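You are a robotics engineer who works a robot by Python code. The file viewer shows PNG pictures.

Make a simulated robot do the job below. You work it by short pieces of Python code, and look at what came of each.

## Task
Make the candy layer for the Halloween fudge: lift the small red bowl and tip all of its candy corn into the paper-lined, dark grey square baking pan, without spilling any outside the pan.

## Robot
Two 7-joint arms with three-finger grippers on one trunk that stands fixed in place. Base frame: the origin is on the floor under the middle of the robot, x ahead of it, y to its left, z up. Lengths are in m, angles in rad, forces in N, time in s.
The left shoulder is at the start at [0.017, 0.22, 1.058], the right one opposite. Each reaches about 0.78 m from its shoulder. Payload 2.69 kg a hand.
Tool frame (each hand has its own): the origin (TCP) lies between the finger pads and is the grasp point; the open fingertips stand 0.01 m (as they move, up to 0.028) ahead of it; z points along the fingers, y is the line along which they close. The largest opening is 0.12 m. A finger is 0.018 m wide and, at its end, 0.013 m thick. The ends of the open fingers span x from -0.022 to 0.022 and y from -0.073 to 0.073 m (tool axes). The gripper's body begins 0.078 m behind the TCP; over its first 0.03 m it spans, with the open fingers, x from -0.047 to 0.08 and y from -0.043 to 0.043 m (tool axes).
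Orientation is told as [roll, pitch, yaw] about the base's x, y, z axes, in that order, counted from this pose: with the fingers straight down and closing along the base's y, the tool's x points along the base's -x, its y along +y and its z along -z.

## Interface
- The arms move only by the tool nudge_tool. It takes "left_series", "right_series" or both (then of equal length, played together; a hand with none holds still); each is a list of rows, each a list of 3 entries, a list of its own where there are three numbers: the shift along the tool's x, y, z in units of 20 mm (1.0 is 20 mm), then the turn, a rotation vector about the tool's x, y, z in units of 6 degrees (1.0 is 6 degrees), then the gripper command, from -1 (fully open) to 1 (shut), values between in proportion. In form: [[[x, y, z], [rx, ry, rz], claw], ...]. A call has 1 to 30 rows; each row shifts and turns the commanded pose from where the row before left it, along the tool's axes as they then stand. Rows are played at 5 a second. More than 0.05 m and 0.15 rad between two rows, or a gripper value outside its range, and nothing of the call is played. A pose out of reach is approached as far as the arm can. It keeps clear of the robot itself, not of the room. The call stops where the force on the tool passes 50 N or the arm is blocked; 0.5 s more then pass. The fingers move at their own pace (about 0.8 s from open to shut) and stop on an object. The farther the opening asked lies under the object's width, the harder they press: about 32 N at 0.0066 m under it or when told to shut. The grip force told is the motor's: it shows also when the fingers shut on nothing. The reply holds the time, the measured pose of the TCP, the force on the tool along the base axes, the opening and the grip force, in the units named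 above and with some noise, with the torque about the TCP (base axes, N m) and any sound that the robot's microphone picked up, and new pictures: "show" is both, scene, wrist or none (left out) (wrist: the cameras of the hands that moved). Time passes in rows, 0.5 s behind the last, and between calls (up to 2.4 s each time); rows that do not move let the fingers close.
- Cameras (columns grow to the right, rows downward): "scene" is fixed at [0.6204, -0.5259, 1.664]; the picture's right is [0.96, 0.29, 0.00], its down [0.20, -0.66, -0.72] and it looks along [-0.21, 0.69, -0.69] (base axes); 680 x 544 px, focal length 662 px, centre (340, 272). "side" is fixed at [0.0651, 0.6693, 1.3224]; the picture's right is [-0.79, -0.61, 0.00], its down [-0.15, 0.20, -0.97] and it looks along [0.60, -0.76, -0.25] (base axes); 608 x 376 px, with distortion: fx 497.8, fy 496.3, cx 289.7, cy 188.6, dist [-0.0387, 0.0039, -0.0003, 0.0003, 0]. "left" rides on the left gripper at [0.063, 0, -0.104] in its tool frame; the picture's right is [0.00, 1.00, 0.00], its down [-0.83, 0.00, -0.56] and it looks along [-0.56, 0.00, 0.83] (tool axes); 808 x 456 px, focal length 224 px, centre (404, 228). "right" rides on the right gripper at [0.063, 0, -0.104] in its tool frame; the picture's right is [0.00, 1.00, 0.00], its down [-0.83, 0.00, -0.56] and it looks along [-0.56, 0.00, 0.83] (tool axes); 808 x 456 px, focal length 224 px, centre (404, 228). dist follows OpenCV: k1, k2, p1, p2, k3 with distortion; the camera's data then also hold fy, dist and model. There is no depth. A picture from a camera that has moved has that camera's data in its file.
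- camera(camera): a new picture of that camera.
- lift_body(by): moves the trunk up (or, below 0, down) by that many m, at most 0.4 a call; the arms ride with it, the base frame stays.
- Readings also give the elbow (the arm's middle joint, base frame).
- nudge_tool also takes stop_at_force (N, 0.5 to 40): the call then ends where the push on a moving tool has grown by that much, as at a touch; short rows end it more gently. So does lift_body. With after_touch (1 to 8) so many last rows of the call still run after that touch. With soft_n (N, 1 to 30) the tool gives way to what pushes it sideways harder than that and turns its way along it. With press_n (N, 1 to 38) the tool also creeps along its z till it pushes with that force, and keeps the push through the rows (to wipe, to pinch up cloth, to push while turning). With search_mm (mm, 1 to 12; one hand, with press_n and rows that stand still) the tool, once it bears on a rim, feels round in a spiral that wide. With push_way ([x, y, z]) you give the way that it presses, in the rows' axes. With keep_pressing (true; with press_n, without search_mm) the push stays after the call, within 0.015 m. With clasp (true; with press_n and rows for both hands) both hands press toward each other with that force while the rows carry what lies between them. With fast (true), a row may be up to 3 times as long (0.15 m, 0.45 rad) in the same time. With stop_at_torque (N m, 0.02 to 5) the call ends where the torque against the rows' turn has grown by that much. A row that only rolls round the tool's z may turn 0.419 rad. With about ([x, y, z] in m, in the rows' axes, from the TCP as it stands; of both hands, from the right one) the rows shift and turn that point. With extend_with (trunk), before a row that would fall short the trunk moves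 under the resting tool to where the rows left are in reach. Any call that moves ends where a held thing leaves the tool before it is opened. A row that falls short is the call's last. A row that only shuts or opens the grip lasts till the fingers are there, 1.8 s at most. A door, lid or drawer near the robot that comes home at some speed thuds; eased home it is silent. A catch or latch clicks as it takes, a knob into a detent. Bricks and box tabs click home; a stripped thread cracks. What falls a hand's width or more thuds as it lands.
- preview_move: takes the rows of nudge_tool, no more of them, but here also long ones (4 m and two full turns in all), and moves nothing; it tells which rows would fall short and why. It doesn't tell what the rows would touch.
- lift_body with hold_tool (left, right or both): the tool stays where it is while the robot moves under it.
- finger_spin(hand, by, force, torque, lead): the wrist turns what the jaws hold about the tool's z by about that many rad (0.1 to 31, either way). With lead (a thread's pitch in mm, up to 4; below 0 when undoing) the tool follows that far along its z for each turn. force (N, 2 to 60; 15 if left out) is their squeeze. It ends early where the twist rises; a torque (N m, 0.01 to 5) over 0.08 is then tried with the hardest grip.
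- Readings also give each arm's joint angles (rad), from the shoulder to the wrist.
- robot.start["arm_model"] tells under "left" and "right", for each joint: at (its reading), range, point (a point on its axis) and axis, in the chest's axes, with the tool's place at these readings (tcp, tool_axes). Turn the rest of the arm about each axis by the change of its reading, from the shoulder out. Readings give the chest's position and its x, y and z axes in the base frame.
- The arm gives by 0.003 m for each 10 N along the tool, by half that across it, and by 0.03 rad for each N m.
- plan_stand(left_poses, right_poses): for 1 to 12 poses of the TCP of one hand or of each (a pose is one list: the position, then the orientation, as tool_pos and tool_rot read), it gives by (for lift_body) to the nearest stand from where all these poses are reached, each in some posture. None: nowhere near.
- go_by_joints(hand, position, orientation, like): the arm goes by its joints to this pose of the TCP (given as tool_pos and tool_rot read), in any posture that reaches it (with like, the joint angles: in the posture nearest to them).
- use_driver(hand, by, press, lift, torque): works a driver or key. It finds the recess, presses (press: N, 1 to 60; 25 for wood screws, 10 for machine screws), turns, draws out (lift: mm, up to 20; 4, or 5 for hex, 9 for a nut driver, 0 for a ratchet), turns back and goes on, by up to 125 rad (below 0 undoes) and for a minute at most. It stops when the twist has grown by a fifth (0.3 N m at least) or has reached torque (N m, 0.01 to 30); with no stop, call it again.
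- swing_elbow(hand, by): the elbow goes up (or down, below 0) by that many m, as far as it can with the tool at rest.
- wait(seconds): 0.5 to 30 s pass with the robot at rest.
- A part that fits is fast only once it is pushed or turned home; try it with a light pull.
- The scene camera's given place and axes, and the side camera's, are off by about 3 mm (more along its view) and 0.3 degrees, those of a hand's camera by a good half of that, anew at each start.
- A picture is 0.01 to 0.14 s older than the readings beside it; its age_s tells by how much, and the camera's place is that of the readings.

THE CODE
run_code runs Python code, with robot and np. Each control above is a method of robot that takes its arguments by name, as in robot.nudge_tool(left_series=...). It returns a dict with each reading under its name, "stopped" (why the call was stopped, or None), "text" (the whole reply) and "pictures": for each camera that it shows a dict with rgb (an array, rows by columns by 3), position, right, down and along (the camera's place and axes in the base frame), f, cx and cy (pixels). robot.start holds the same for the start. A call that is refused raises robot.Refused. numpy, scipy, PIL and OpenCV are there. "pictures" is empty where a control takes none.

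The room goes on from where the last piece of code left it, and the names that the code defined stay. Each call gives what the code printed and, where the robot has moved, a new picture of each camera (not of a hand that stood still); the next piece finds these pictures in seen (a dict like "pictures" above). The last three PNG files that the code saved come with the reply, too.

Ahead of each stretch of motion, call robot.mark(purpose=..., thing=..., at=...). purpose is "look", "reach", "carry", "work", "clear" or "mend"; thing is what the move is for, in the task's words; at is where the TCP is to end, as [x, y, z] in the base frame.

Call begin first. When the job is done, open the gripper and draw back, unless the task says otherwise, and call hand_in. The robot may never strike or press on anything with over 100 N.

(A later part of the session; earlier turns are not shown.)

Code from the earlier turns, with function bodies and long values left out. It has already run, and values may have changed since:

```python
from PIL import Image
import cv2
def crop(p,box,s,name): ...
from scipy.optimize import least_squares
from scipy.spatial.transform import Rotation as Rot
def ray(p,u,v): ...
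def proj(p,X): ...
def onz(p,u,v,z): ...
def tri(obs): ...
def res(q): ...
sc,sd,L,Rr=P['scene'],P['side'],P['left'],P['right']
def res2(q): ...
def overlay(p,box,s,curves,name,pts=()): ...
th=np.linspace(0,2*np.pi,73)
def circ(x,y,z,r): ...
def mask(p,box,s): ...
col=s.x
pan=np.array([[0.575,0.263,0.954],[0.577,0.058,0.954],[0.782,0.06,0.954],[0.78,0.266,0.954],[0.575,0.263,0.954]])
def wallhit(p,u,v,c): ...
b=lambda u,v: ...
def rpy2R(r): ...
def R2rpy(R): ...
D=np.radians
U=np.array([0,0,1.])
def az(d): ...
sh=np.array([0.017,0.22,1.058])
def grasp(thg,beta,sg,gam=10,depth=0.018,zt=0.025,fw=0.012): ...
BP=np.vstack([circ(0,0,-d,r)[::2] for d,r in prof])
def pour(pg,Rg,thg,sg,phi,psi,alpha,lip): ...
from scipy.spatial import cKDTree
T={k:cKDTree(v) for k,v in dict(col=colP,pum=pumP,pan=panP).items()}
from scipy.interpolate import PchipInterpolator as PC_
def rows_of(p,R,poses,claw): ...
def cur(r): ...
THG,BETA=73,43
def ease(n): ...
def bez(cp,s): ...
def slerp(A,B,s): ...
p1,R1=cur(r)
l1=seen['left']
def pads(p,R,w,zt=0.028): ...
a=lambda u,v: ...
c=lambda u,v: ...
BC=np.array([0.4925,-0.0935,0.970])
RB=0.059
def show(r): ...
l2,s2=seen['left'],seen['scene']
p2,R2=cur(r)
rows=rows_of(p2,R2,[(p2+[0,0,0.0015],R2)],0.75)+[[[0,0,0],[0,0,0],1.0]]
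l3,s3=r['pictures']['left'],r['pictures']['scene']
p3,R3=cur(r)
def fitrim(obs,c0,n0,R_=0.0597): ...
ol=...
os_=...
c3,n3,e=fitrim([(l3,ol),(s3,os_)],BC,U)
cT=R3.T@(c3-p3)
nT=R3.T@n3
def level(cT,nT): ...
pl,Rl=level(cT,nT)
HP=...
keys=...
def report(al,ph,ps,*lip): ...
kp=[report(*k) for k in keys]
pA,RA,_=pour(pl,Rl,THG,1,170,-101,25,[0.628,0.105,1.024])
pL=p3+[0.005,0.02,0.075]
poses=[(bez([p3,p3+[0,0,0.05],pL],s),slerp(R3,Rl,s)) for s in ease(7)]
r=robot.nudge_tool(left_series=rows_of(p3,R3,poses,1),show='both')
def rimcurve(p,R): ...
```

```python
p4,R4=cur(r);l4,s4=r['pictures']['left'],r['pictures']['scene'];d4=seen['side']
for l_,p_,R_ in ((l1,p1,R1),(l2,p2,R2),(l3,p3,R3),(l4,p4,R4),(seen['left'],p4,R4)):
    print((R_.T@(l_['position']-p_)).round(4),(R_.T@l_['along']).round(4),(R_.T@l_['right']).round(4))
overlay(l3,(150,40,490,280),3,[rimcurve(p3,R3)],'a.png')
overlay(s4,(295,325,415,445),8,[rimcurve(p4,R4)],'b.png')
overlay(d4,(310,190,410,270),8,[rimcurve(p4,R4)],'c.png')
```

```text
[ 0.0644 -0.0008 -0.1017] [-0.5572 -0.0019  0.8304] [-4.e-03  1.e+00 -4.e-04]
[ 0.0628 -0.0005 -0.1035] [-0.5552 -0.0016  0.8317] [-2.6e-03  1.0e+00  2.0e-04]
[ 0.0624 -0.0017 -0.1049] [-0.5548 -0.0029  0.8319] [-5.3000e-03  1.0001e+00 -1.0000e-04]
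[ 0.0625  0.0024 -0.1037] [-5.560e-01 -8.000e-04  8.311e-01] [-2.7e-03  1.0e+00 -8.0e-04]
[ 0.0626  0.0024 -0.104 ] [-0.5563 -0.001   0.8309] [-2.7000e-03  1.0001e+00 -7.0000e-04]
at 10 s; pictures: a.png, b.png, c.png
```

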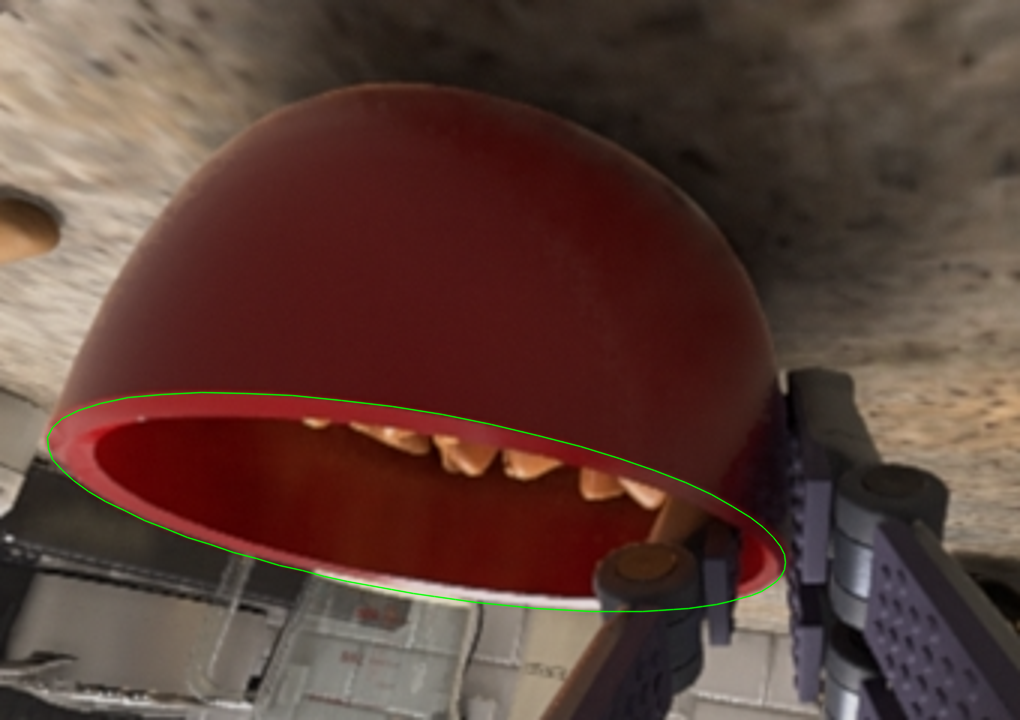

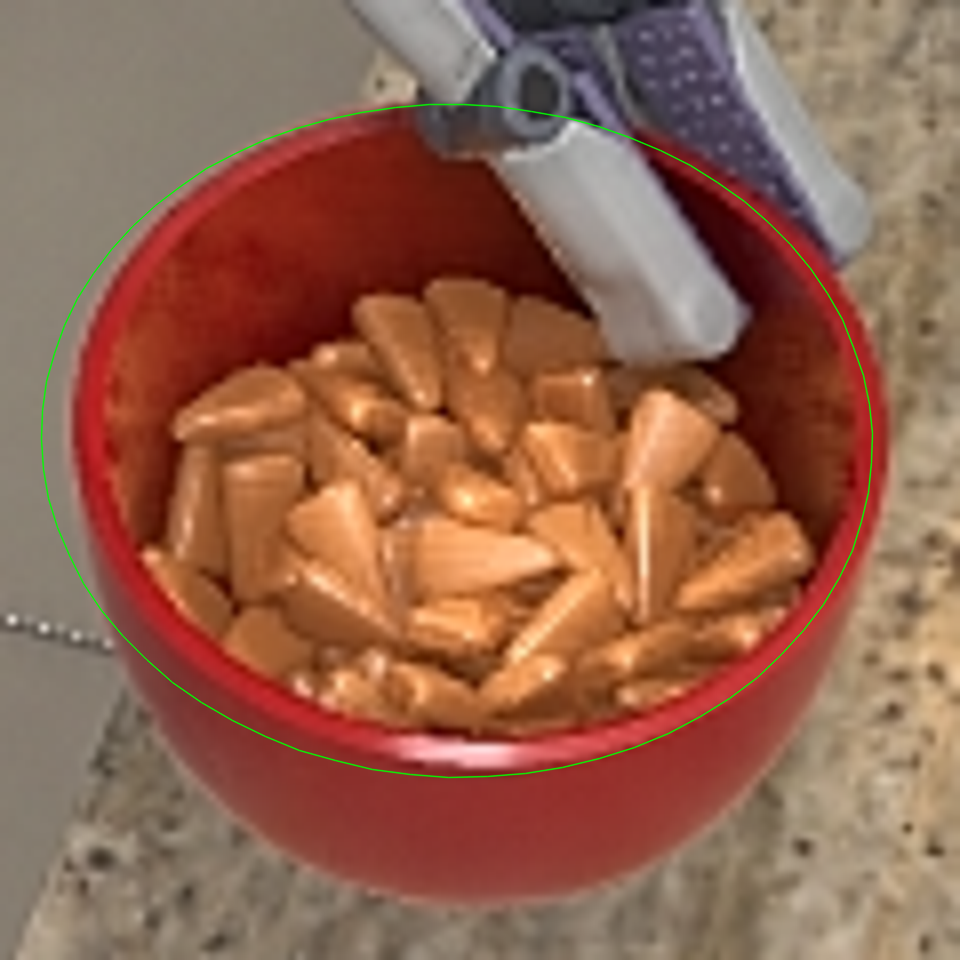

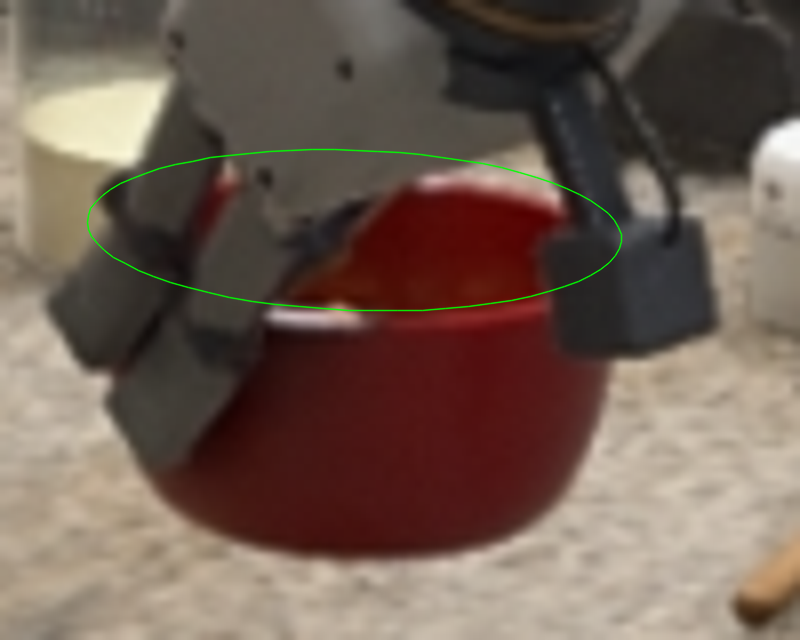

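```python
def camM(l_): return np.c_[l_['right'],l_['down'],l_['along']]
Mm=Rot.from_matrix([R_.T@camM(l_) for l_,R_ in((l1,R1),(l2,R2),(l3,R3),(l4,R4))]).mean().as_matrix()
def tcp(l_):
    R_=Rot.from_matrix(camM(l_)@Mm.T).as_matrix(); return l_['position']-R_@[0.063,0,-0.1037],R_
p3,R3=tcp(l3);cT=R3.T@(c3-p3);nT=R3.T@n3;pl,Rl=level(cT,nT)
p4,R4=tcp(l4)
pA,RA=report(32,170,-101,0.636,0.118,1.014)
n=15;ss=ease(n)
poses=[(bez([p4,p4+[0.03,0.06,0.025],pA+[-0.02,-0.03,0.005],pA],s),slerp(R4,RA,u)) for s,u in zip(ss,ss**2.5)]
for p_,R_ in poses:
    B=p_+(BP+BC-pl)@Rl@R_.T
    print(p_.round(3),round(np.degrees(np.arccos(min(1,(R_@nT)[2])))),B[:,2].min().round(3),[round(T[k].query(B)[0].min(),3).item() for k in T])
    assert min(T[k].query(B)[0].min() for k in T)>0.018
robot.mark(purpose="carry",thing="small red bowl",at=pA.tolist())
r=robot.nudge_tool(left_series=rows_of(p4,R4,poses,1));show(r)
```

```text
32 [0.654 0.215 1.073] wrist [0.504 0.183 1.232] 0.519 bowl [0.032, 0.11, 0.047] low 0.974 hand [0.028, 0.173, 0.092] 1.03
[ 0.509 -0.015  1.045] 0 0.985 [0.316, 0.144, 0.111]
[ 0.512 -0.009  1.047] 0 0.987 [0.31, 0.141, 0.105]
[0.518 0.002 1.051] 0 0.99 [0.297, 0.135, 0.096]
[0.527 0.018 1.055] 0 0.994 [0.279, 0.126, 0.082]
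[0.54 0.04 1.06] 1 0.998 [0.254, 0.115, 0.066]
[0.557 0.066 1.064] 2 1.001 [0.224, 0.104, 0.052]
[0.575 0.095 1.068] 4 1.001 [0.19, 0.096, 0.051]
[0.594 0.125 1.071] 7 1.0 [0.155, 0.092, 0.048]
[0.612 0.152 1.073] 11 0.997 [0.12, 0.092, 0.044]
[0.627 0.175 1.074] 15 0.992 [0.091, 0.097, 0.044]
[0.638 0.192 1.074] 20 0.986 [0.068, 0.102, 0.045]
[0.646 0.204 1.074] 25 0.981 [0.051, 0.106, 0.046]
[0.651 0.211 1.074] 29 0.977 [0.04, 0.109, 0.047]
[0.653 0.214 1.073] 31 0.975 [0.034, 0.109, 0.047]
[0.654 0.215 1.073] 32 0.974 [0.032, 0.11, 0.047]
stopped None
t 13.5
left_tool_pos [0.6529, 0.2128, 1.0728]
left_tool_rot [0.578, -0.529, -0.702]
left_wrist_force [-0.1, 0.4, -3.1]
left_wrist_torque [0.12, -0.03, 0.03]
left_grip_width 0.008
left_finger_force 31.5
left_joint angles [2.395, 0.328, 0.972, 1.002, -1.45, -1.045, 0.11]
left_elbow [0.2605, 0.2897, 1.2082]
left joints allow a turn about the tool's z of: [2.967, -2.967]
at 14 s; pictures: scene, left, side
```

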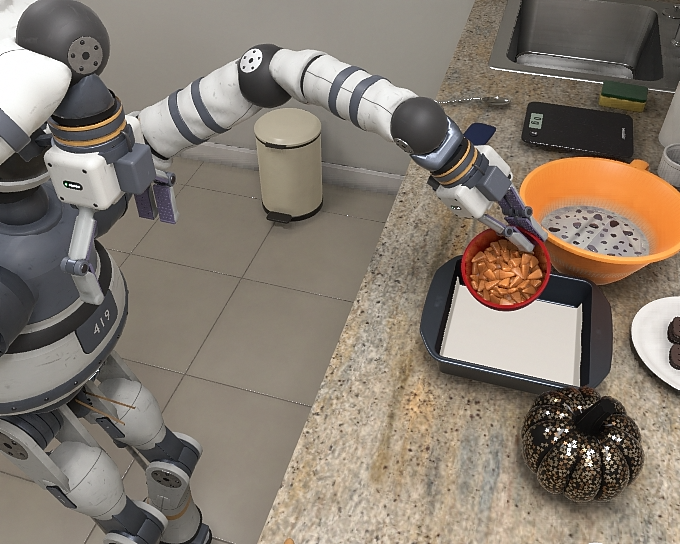

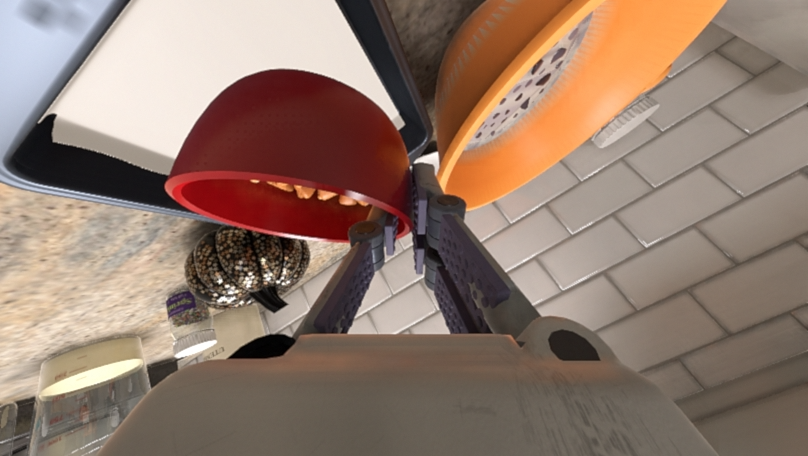

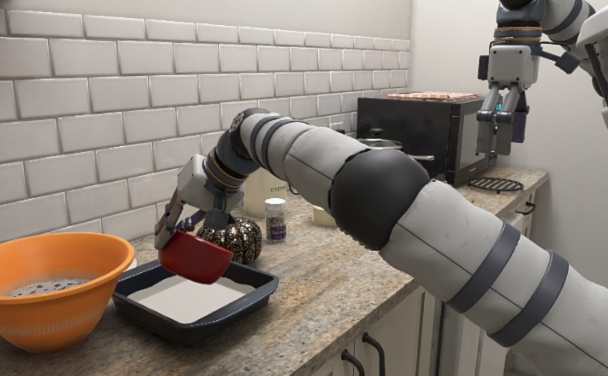

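```python
l5=seen['left'];p5,R5=tcp(l5)
obs=[(l5,[(438,180),(445,157),(470,118),(510,68),(550,25),(572,2),(446,204),(470,210),(520,187),(600,127),(670,65),(722,6)]),(l4,[(633,272),(680,281),(800,283)]),(l1,[(637,315),(720,329)]),(sc,[(519,195),(590,157),(620,264)]),(sd,[(134,252),(70,232)])]
tt=np.linspace(0,2*np.pi,1500)
def f(q):
    C=np.c_[q[0]+q[3]*np.cos(tt),q[1]+q[3]*np.sin(tt),np.full_like(tt,q[2])];o=[]
    for p_,uv in obs:
        V=C-p_['position']
        for u,v in uv: o.append(np.linalg.norm(np.cross(V,ray(p_,u,v)),axis=1).min())
    return o
s=least_squares(f,col,diff_step=1e-4);print(s.x,s.fun.round(3));col2=s.x
T['col']=cKDTree(np.vstack([circ(col2[0],col2[1],z,np.interp(z,[0.905,0.95,1.022,1.028],[0.06,0.085,col2[3]-0.008,col2[3]+.002])) for z in np.arange(0.905,1.04,0.004)]))
keys=np.array([(32,170,-101,0.636,0.118,1.014),(45,170,-100,0.646,0.132,0.993),(60,170,-100,0.651,0.142,0.975),(75,170,-100,0.654,0.155,0.962),(90,168,-101,0.657,0.17,0.957),(105,164,-102,0.661,0.185,0.959),(122,160,-104,0.666,0.195,0.968)])
kp=[report(*k) for k in keys]
F=PC_(keys[:,0],keys[:,1:])
def pose_at(al):
    ph,ps,*lip=F(al);return pour(pl,Rl,THG,1,ph,ps,al,lip)[:2]
als=np.interp(np.arange(1,31),[0,1,5,25,29,30],[32,35,54,104,120,122])
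rows=rows_of(p5,R5,[pose_at(a_) for a_ in als],1)
print(robot.preview_move(left_series=rows)['text'])
overlay(l5,(0,0,808,340),2,[circ(*col2),pan,rimcurve(p5,R5)],'a.png')
```

```text
[0.7721901  0.35916215 1.03685091 0.12950141] [0.    0.002 0.002 0.002 0.002 0.003 0.008 0.001 0.002 0.    0.002 0.001
 0.001 0.004 0.004 0.001 0.001 0.005 0.002 0.005 0.003 0.001]
32.0 [0.654 0.215 1.073] wrist [0.504 0.183 1.232] 0.519 bowl [0.033, 0.11, 0.047] low 0.974 hand [0.025, 0.173, 0.092] 1.03
45.0 [0.659 0.214 1.073] wrist [0.505 0.146 1.214] 0.517 bowl [0.021, 0.109, 0.049] low 0.964 hand [0.029, 0.172, 0.088] 1.03
60.0 [0.66  0.201 1.074] wrist [0.5   0.1   1.186] 0.514 bowl [0.019, 0.109, 0.05] low 0.96 hand [0.043, 0.158, 0.092] 1.033
75.0 [0.659 0.187 1.073] wrist [0.494 0.061 1.148] 0.51 bowl [0.02, 0.114, 0.044] low 0.959 hand [0.053, 0.134, 0.097] 1.038
90.0 [0.658 0.172 1.072] wrist [0.49  0.035 1.11 ] 0.51 bowl [0.021, 0.119, 0.042] low 0.958 hand [0.058, 0.115, 0.081] 1.033
105.0 [0.66  0.157 1.071] wrist [0.491 0.016 1.074] 0.516 bowl [0.021, 0.122, 0.045] low 0.959 hand [0.066, 0.103, 0.054] 1.008
122.0 [0.66  0.136 1.066] wrist [0.49  0.002 1.027] 0.522 bowl [0.023, 0.117, 0.054] low 0.968 hand [0.083, 0.09, 0.021] 0.967
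every row is in reach
at 14 s; pictures: scene, side, a.png
```

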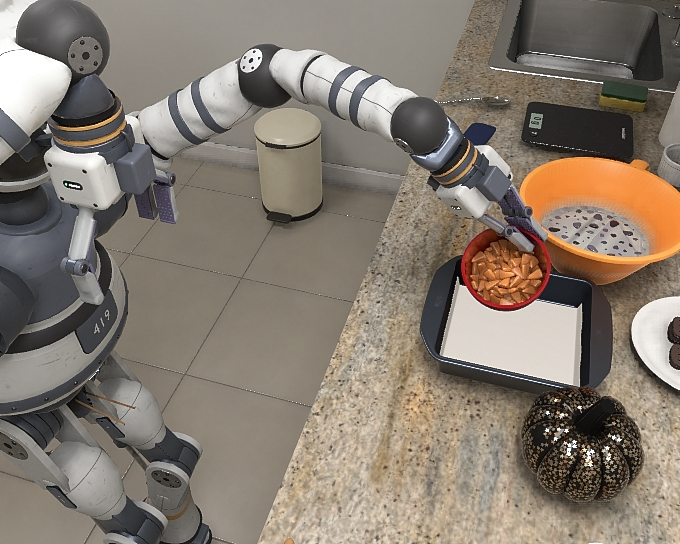

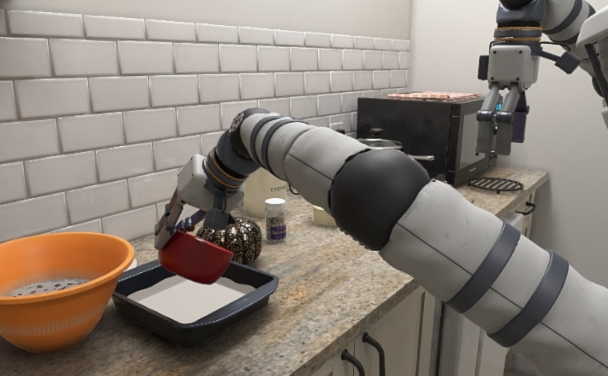

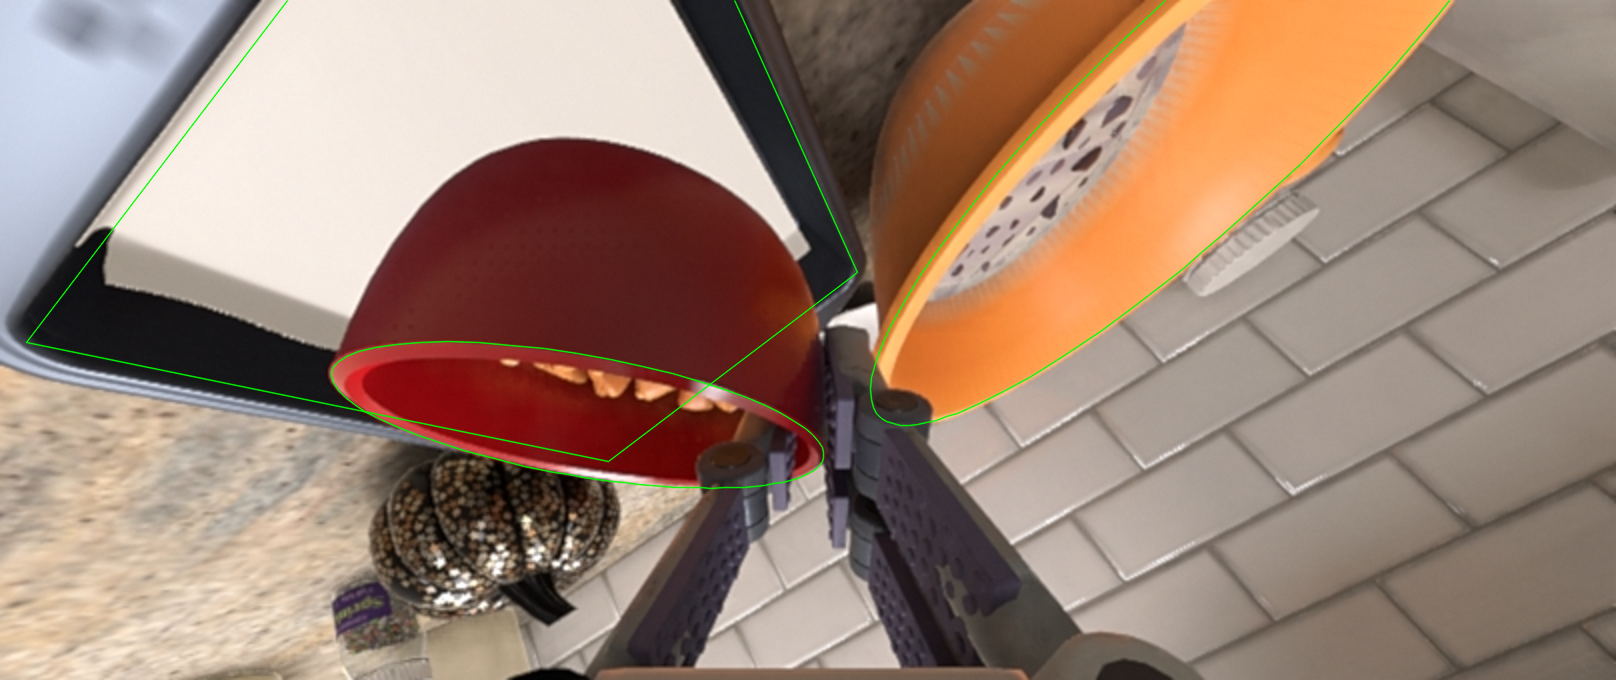

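```python
robot.mark(purpose="work",thing="tip the candy corn from the small red bowl into the baking pan",at=pose_at(118)[0].tolist())
als=np.interp(np.arange(1,21),[0,1,5,20],[32,35,54,88])
r=robot.nudge_tool(left_series=rows_of(p5,R5,[pose_at(a_) for a_ in als],1),show='both');show(r)
crop(r['pictures']['scene'],(400,180,640,420),4,'a.png')
```

```text
stopped None
t 18.2
left_tool_pos [0.6581, 0.1735, 1.0715]
left_tool_rot [1.374, 0.085, -0.909]
left_wrist_force [1.3, 0.3, -2.8]
left_wrist_torque [-0.1, -0.01, -0.04]
left_grip_width 0.008
left_finger_force 32.0
left_joint angles [2.372, -0.096, 0.59, 1.08, -1.962, -1.244, 0.265]
left_elbow [0.2746, 0.1761, 1.1959]
left joints allow a turn about the tool's z of: [3.316, -3.142]
at 18 s; pictures: scene, left, side, a.png
```

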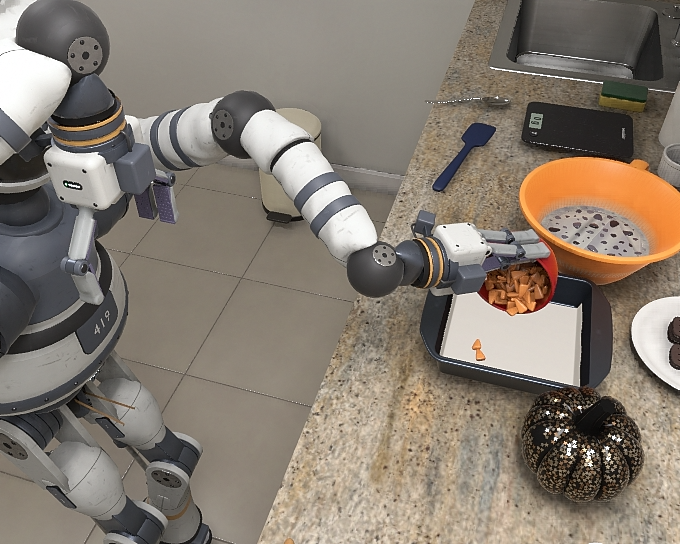

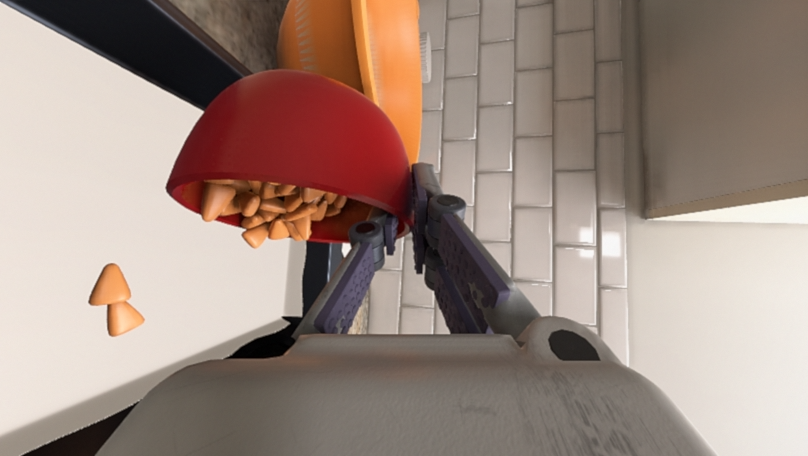

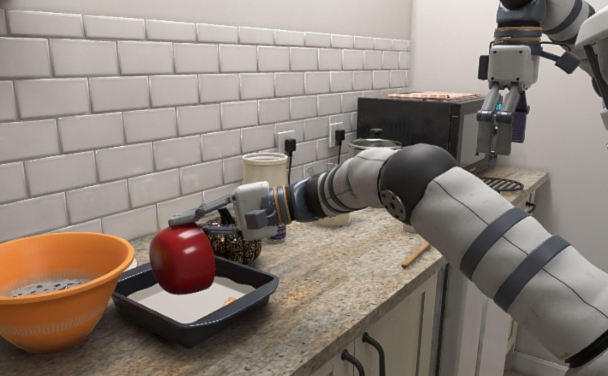

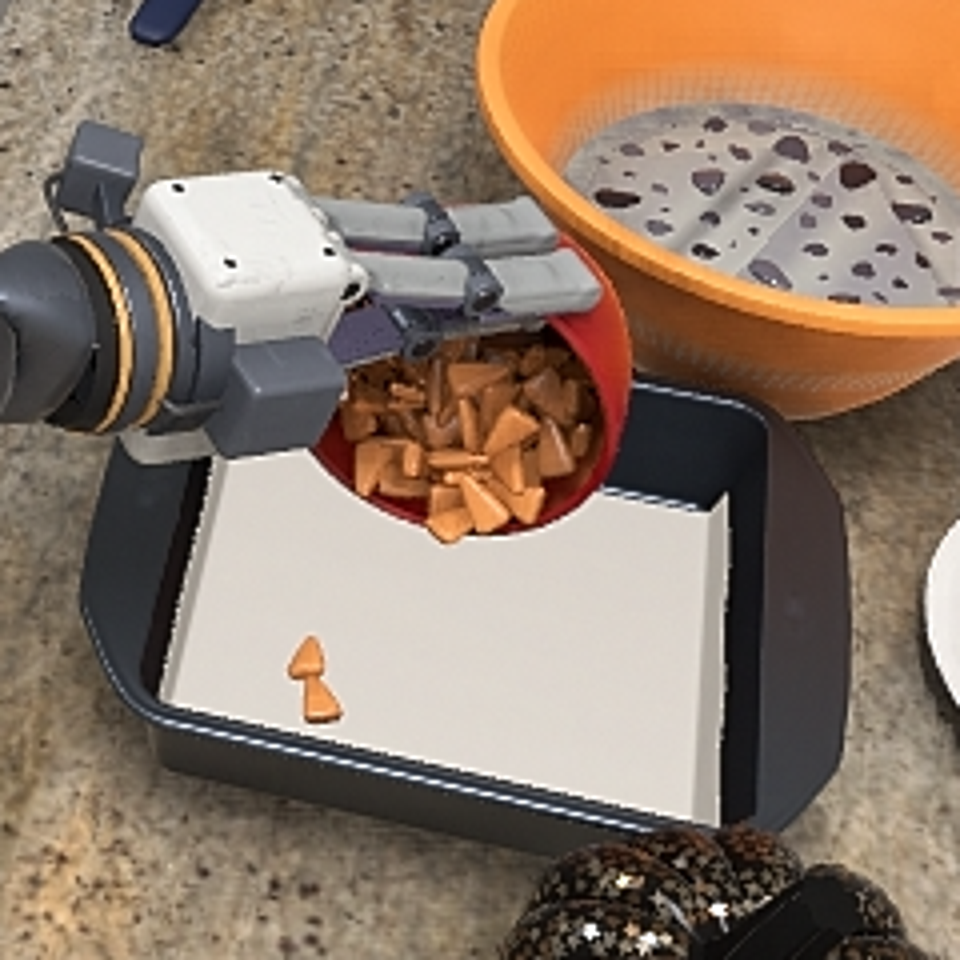

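```python
p6,R6=tcp(seen['left'])
keys=np.array([(32,170,-101,0.636,0.118,1.014),(45,170,-100,0.646,0.132,0.993),(60,170,-100,0.651,0.142,0.975),(75,170,-100,0.654,0.155,0.962),(90,168,-101,0.657,0.17,0.957),(105,163,-102,0.661,0.185,0.958),(122,156,-105,0.666,0.196,0.967),(138,142,-114,0.672,0.205,0.977)])
kp=[report(*k) for k in keys[4:]]
F=PC_(keys[:,0],keys[:,1:])
als=np.interp(np.arange(1,21),[0,14,19,20],[88,109,121,122])
r=robot.nudge_tool(left_series=rows_of(p6,R6,[pose_at(a_) for a_ in als],1),show='both');show(r)
crop(r['pictures']['scene'],(400,180,640,420),4,'a.png')
```

```text
90.0 [0.658 0.172 1.072] wrist [0.49  0.035 1.11 ] 0.51 bowl [0.021, 0.119, 0.042] low 0.958 hand [0.058, 0.115, 0.081] 1.033
105.0 [0.661 0.157 1.07 ] wrist [0.492 0.015 1.075] 0.518 bowl [0.021, 0.122, 0.044] low 0.958 hand [0.066, 0.102, 0.053] 1.007
122.0 [0.663 0.136 1.065] wrist [ 4.940e-01 -1.000e-03  1.033e+00] 0.526 bowl [0.022, 0.117, 0.053] low 0.967 hand [0.081, 0.088, 0.022] 0.969
138.0 [0.663 0.122 1.052] wrist [ 0.49  -0.     0.992] 0.526 bowl [0.026, 0.109, 0.059] low 0.977 hand [0.094, 0.064, 0.006] 0.935
stopped None
t 22.7
left_tool_pos [0.6641, 0.1373, 1.0648]
left_tool_rot [1.759, 0.615, -0.782]
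left_wrist_force [0.1, -0.4, -2.1]
left_wrist_torque [-0.09, 0.01, 0.02]
left_grip_width 0.0084
left_finger_force 31.8
left_joint angles [2.18, -0.295, 0.391, 0.922, -2.159, -1.372, -0.054]
left_elbow [0.2822, 0.1255, 1.1414]
left joints allow a turn about the tool's z of: [1.396, -3.316]
at 23 s; pictures: scene, left, side, a.png
```

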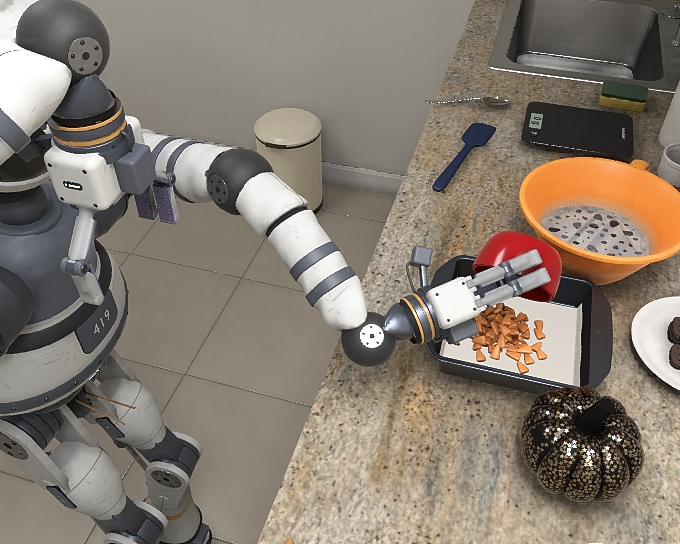

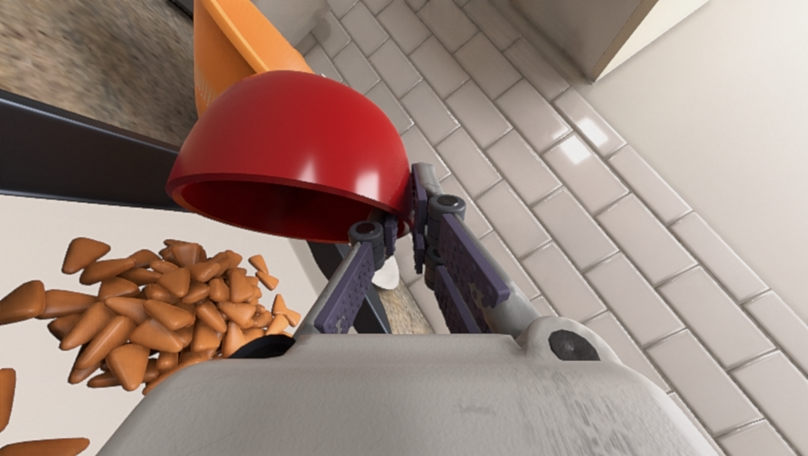

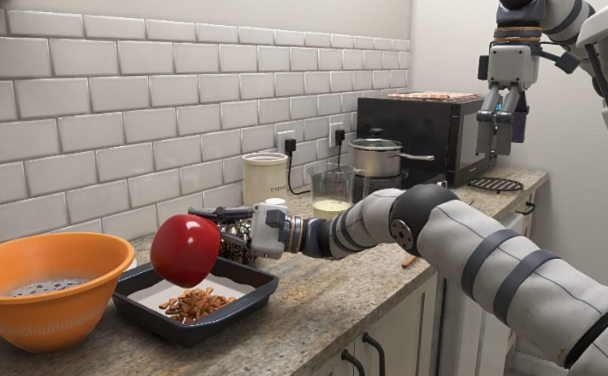

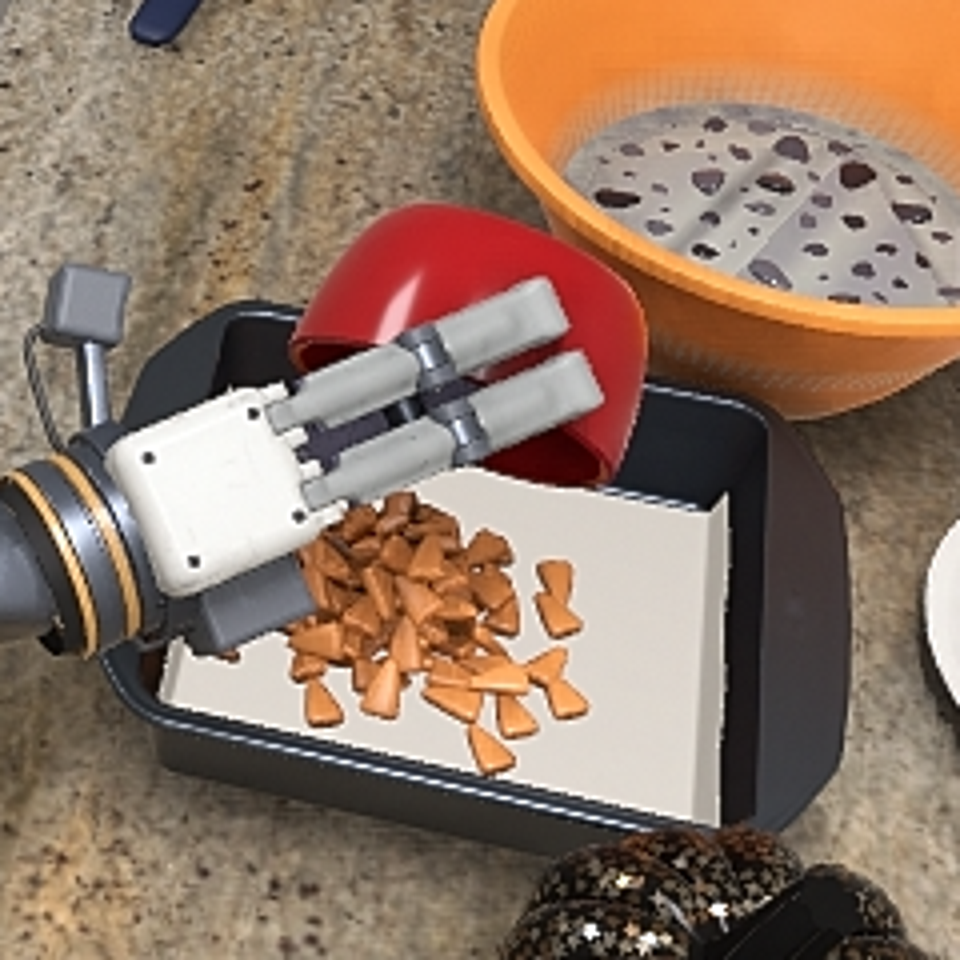

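```python
p7,R7=tcp(seen['left'])
pB,RB_=report(50,170,-100,0.622,0.095,1.015)
ss=ease(14)
poses=[(bez([p7,(p7+pB)/2+[0,0,0.012],pB],s),slerp(R7,RB_,s)) for s in ss]
def check(poses):
    o=[]
    for p_,R_ in poses:
        B=p_+(BP+BC-pl)@Rl@R_.T;H=p_+HP@R_.T
        o.append([T[k].query(X)[0].min() for X in(B,H) for k in T])
    return np.min(o,0)
m=check(poses);print(m.round(3));assert m.min()>0.018
rows=rows_of(p7,R7,poses,1);print(max(np.linalg.norm(x[1]) for x in rows)*D(6))
robot.mark(purpose="carry",thing="small red bowl",at=pl.tolist())
r=robot.nudge_tool(left_series=rows,show='both');show(r)
crop(r['pictures']['scene'],(400,180,640,420),4,'a.png')
```

```text
50 [0.634 0.17  1.102] wrist [0.477 0.09  1.234] 0.51 bowl [0.068, 0.102, 0.052] low 0.991 hand [0.085, 0.164, 0.12] 1.059
[0.022 0.099 0.045 0.08  0.087 0.022]
0.14344898610294046
stopped None
t 26.0
left_tool_pos [0.6339, 0.1697, 1.1024]
left_tool_rot [0.873, -0.361, -0.812]
left_wrist_force [-0.1, -0.7, -2.0]
left_wrist_torque [0.03, -0.02, -0.02]
left_grip_width 0.0079
left_finger_force 32.4
left_joint angles [2.475, 0.162, 0.934, 1.091, -1.651, -1.211, 0.236]
left_elbow [0.2544, 0.2448, 1.2268]
left joints allow a turn about the tool's z of: [3.142, -2.793]
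at 26 s; pictures: scene, left, side, a.png
```

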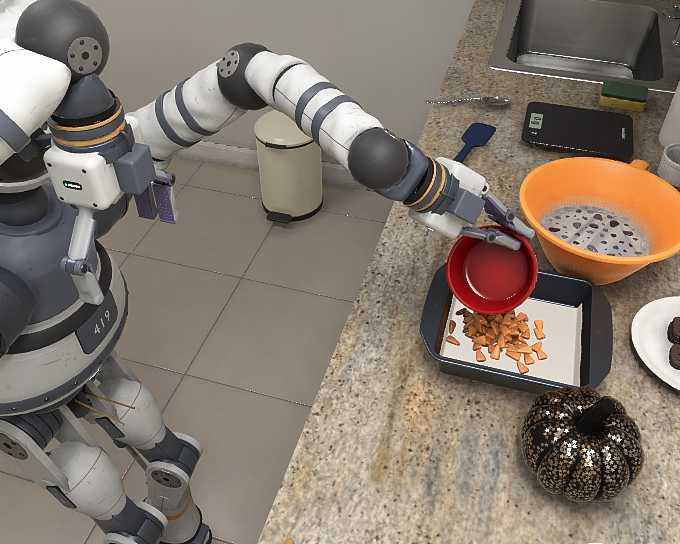

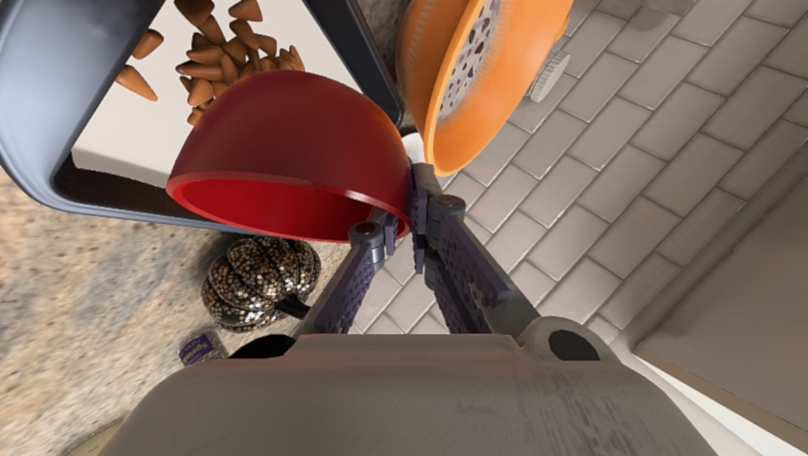

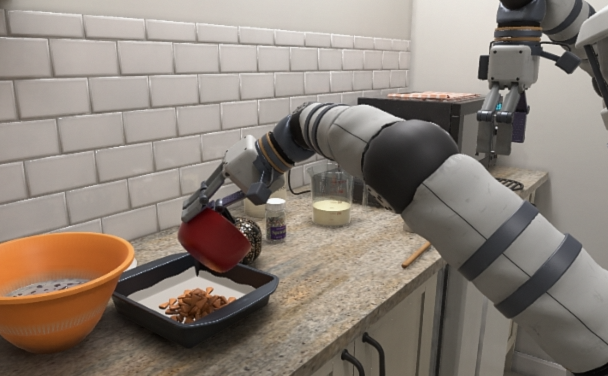

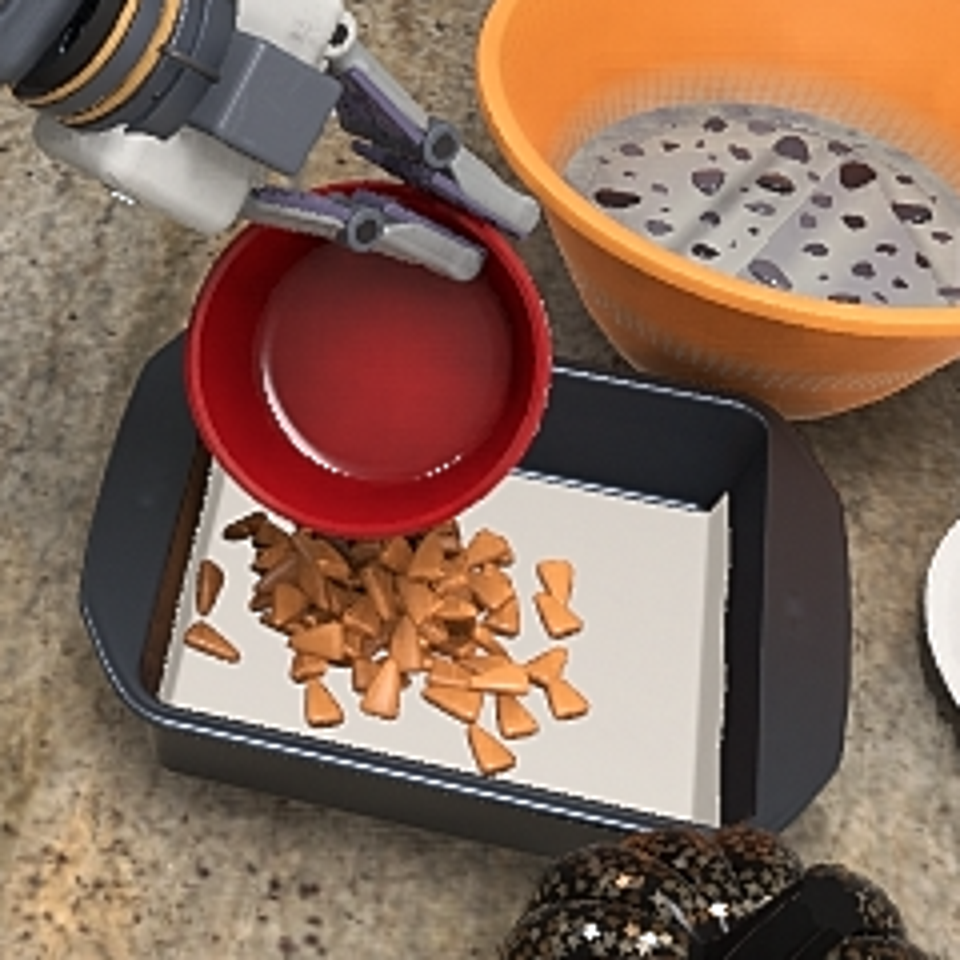

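```python
p8,R8=tcp(seen['left'])
pE=pl+[0.003,0,0.01];ss=ease(16)
poses=[(bez([p8,[0.56,0.06,1.09],pE+[0,0,0.09],pE],s),slerp(R8,Rl,u)) for s,u in zip(ss,np.r_[ease(13),1,1,1])]
m=check(poses);print(m.round(3));assert m.min()>0.02
robot.mark(purpose="carry",thing="small red bowl",at=(pl+[0.003,0,0]).tolist())
r=robot.nudge_tool(left_series=rows_of(p8,R8,poses,1));show(r)
if r['stopped'] is None:
    r=robot.nudge_tool(left_series=rows_of(pE,Rl,[(pE-[0,0,0.002*i],Rl) for i in range(1,10)],1),stop_at_force=3);show(r)
```

```text
[0.073 0.093 0.037 0.088 0.144 0.086]
stopped None
t 29.6
left_tool_pos [0.5029, -0.0377, 0.9777]
left_tool_rot [-0.076, -0.708, -0.239]
left_wrist_force [0.5, 0.1, -1.7]
left_wrist_torque [0.12, 0.01, 0.0]
left_grip_width 0.0079
left_finger_force 32.7
left_joint angles [2.409, 0.197, 1.124, 1.684, -1.686, -0.895, 1.34]
left_elbow [0.2587, 0.2488, 1.213]
left joints allow a turn about the tool's z of: [4.363, -1.745]
stopped stopped in row 7 (left hand): the force on the tool changed by as much as was asked; the commanded pose now lies on the row's line, as far along as the tool got
t 31.5
left_tool_pos [0.5026, -0.0368, 0.9694]
left_tool_rot [-0.081, -0.712, -0.234]
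left_wrist_force [-0.8, 0.6, 0.6]
left_wrist_torque [-0.05, -0.1, 0.06]
left_grip_width 0.0079
left_finger_force 31.8
left_joint angles [2.402, 0.194, 1.105, 1.7, -1.717, -0.876, 1.377]
left_elbow [0.2635, 0.2504, 1.2154]
left joints allow a turn about the tool's z of: [4.363, -1.745]
stopped in row 7 (left hand): the force on the tool changed by as much as was asked; the commanded pose now lies on the row's line, as far along as the tool got
at 32 s; pictures: scene, left, side
```

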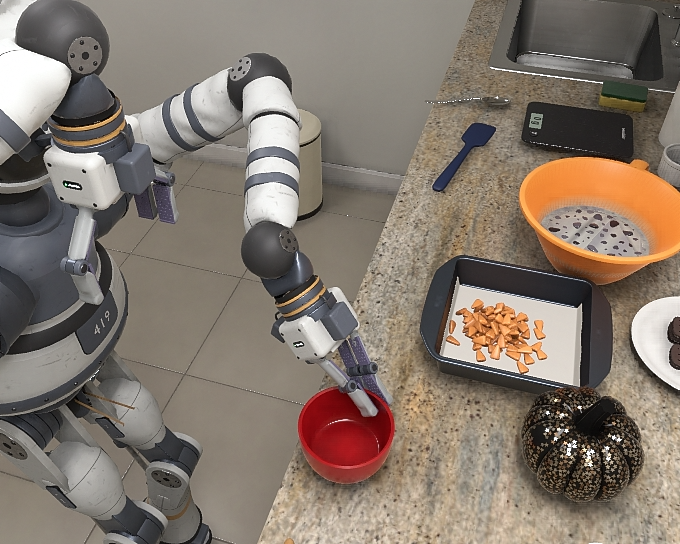

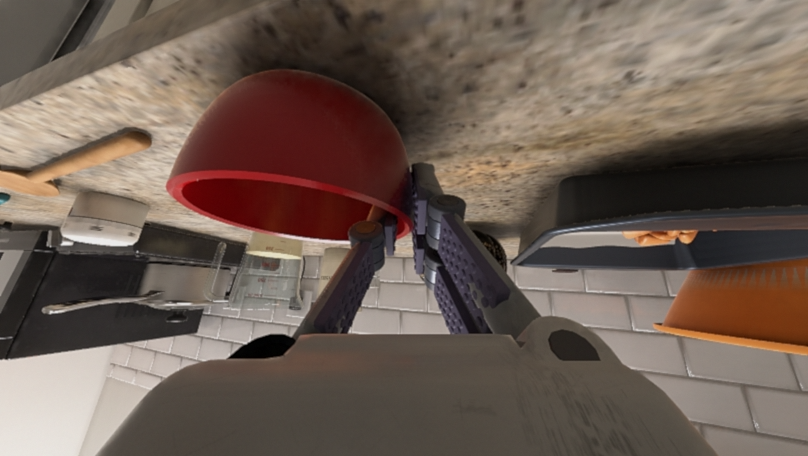

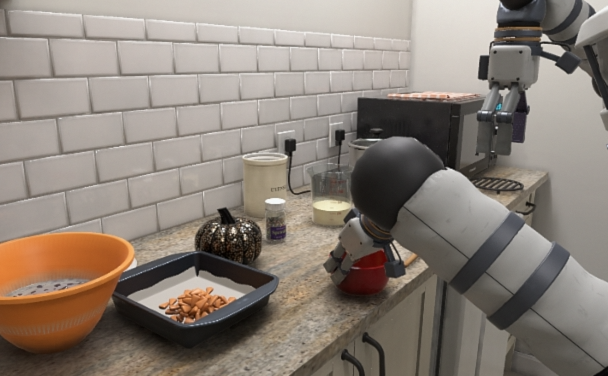

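```python
p9,R9=tcp(seen['left'])
pF=np.array([0.46,0.07,1.12])
robot.mark(purpose="clear",thing="small red bowl",at=pF.tolist())
poses=[(bez([p9,p9+[-0.008,0.005,0.08],p9+[-0.015,0.03,0.12],pF],s),R9) for s in ease(12)]
cl=[0.4 if q[2]<p9[2]+0.05 else -1 for q,_ in poses]
rows=[[[0,0,0],[0,0,0],0.4]]+rows_of(p9,R9,poses,cl)
t=robot.preview_move(left_series=rows)['text'];print(t);assert 'every row' in t
r=robot.nudge_tool(left_series=rows,show='both');show(r)
e=r['pictures']['scene']
crop(e,(270,220,640,510),3,'a.png')
d=np.abs(cv2.GaussianBlur(e['rgb'],(5,5),0).astype(int)-cv2.GaussianBlur(sc['rgb'],(5,5),0)).max(2)
Image.fromarray(np.clip(d*4,0,255).astype(np.uint8)).save('b.png')
e2=robot.camera(camera='side')['pictures']['side']
d=np.abs(cv2.GaussianBlur(e2['rgb'],(5,5),0).astype(int)-cv2.GaussianBlur(sd['rgb'],(5,5),0)).max(2)
Image.fromarray(np.clip(d*4,0,255).astype(np.uint8)).save('c.png')
```

```text
every row is in reach
stopped None
t 35.3
left_tool_pos [0.4599, 0.0685, 1.1212]
left_tool_rot [-0.074, -0.714, -0.24]
left_wrist_force [-0.1, 0.0, 0.1]
left_wrist_torque [-0.01, 0.01, 0.01]
left_grip_width 0.1198
left_finger_force 0.0
left_joint angles [2.679, 0.559, 1.264, 1.782, -1.351, -1.127, 0.967]
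left_elbow [0.1892, 0.3508, 1.2549]
left joints allow a turn about the tool's z of: [3.84, -2.094]
at 35 s; pictures: scene, left, side, a.png, b.png, c.png
```

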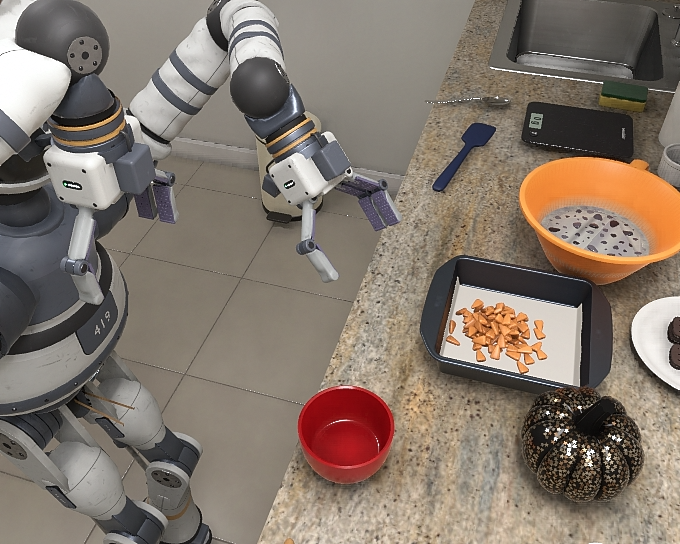

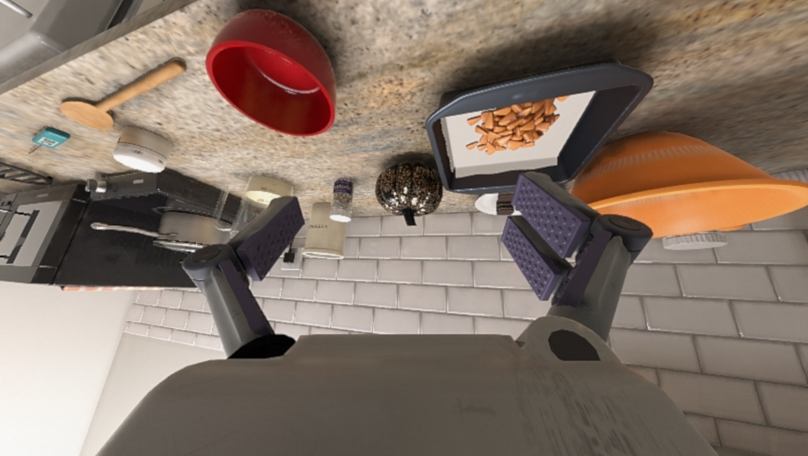

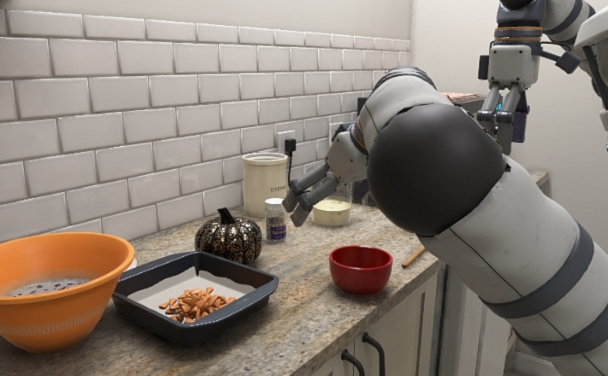

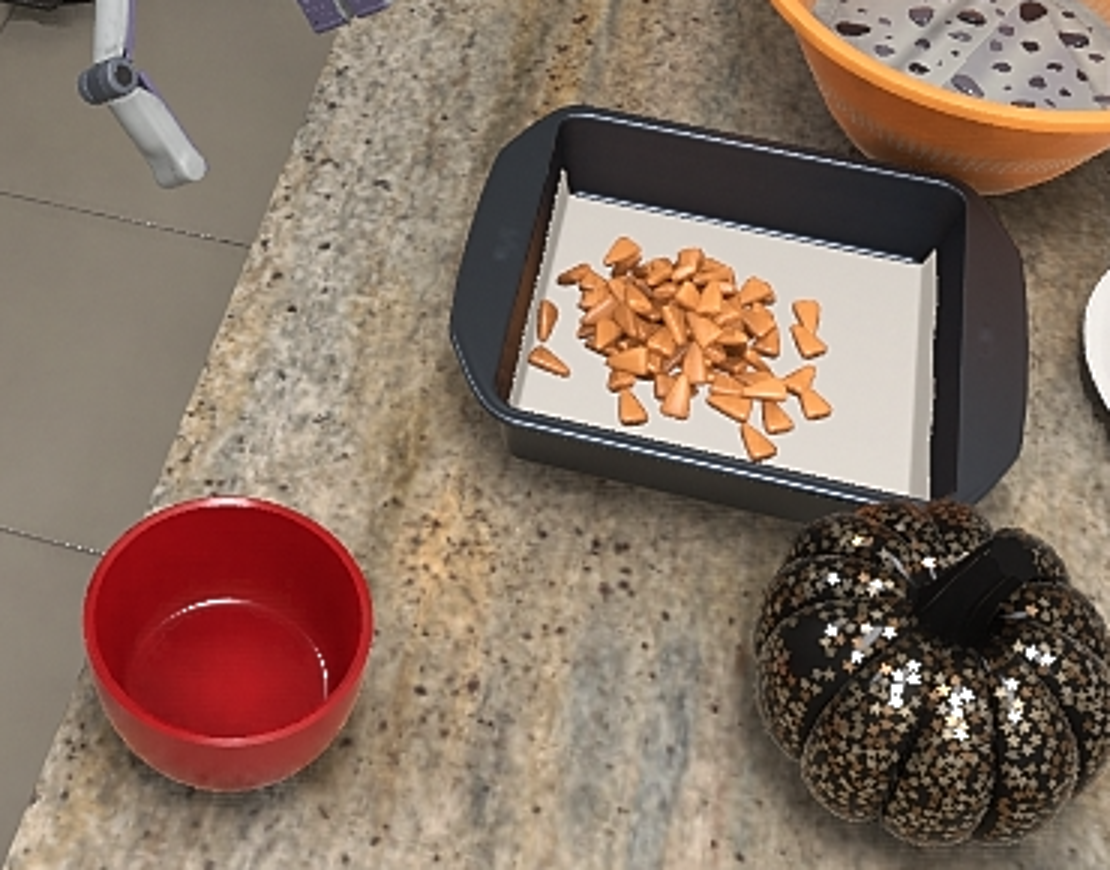

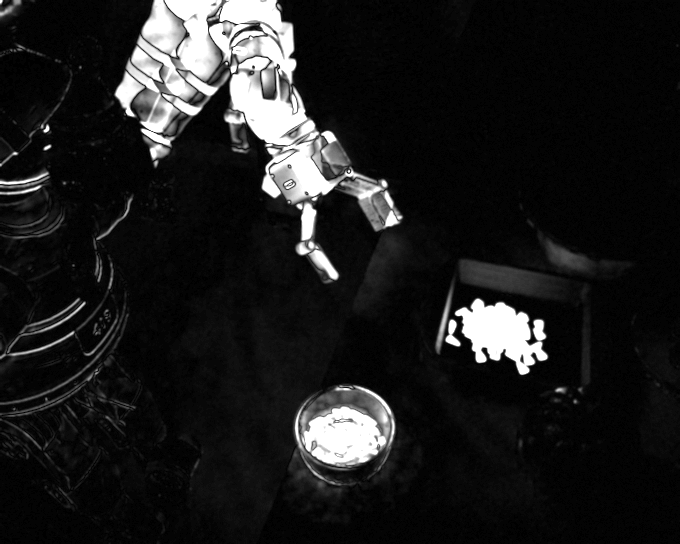

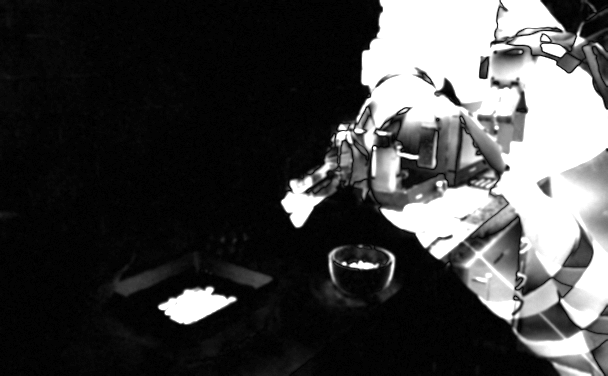

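Request:
hand_in()

```text
Handed in.
```

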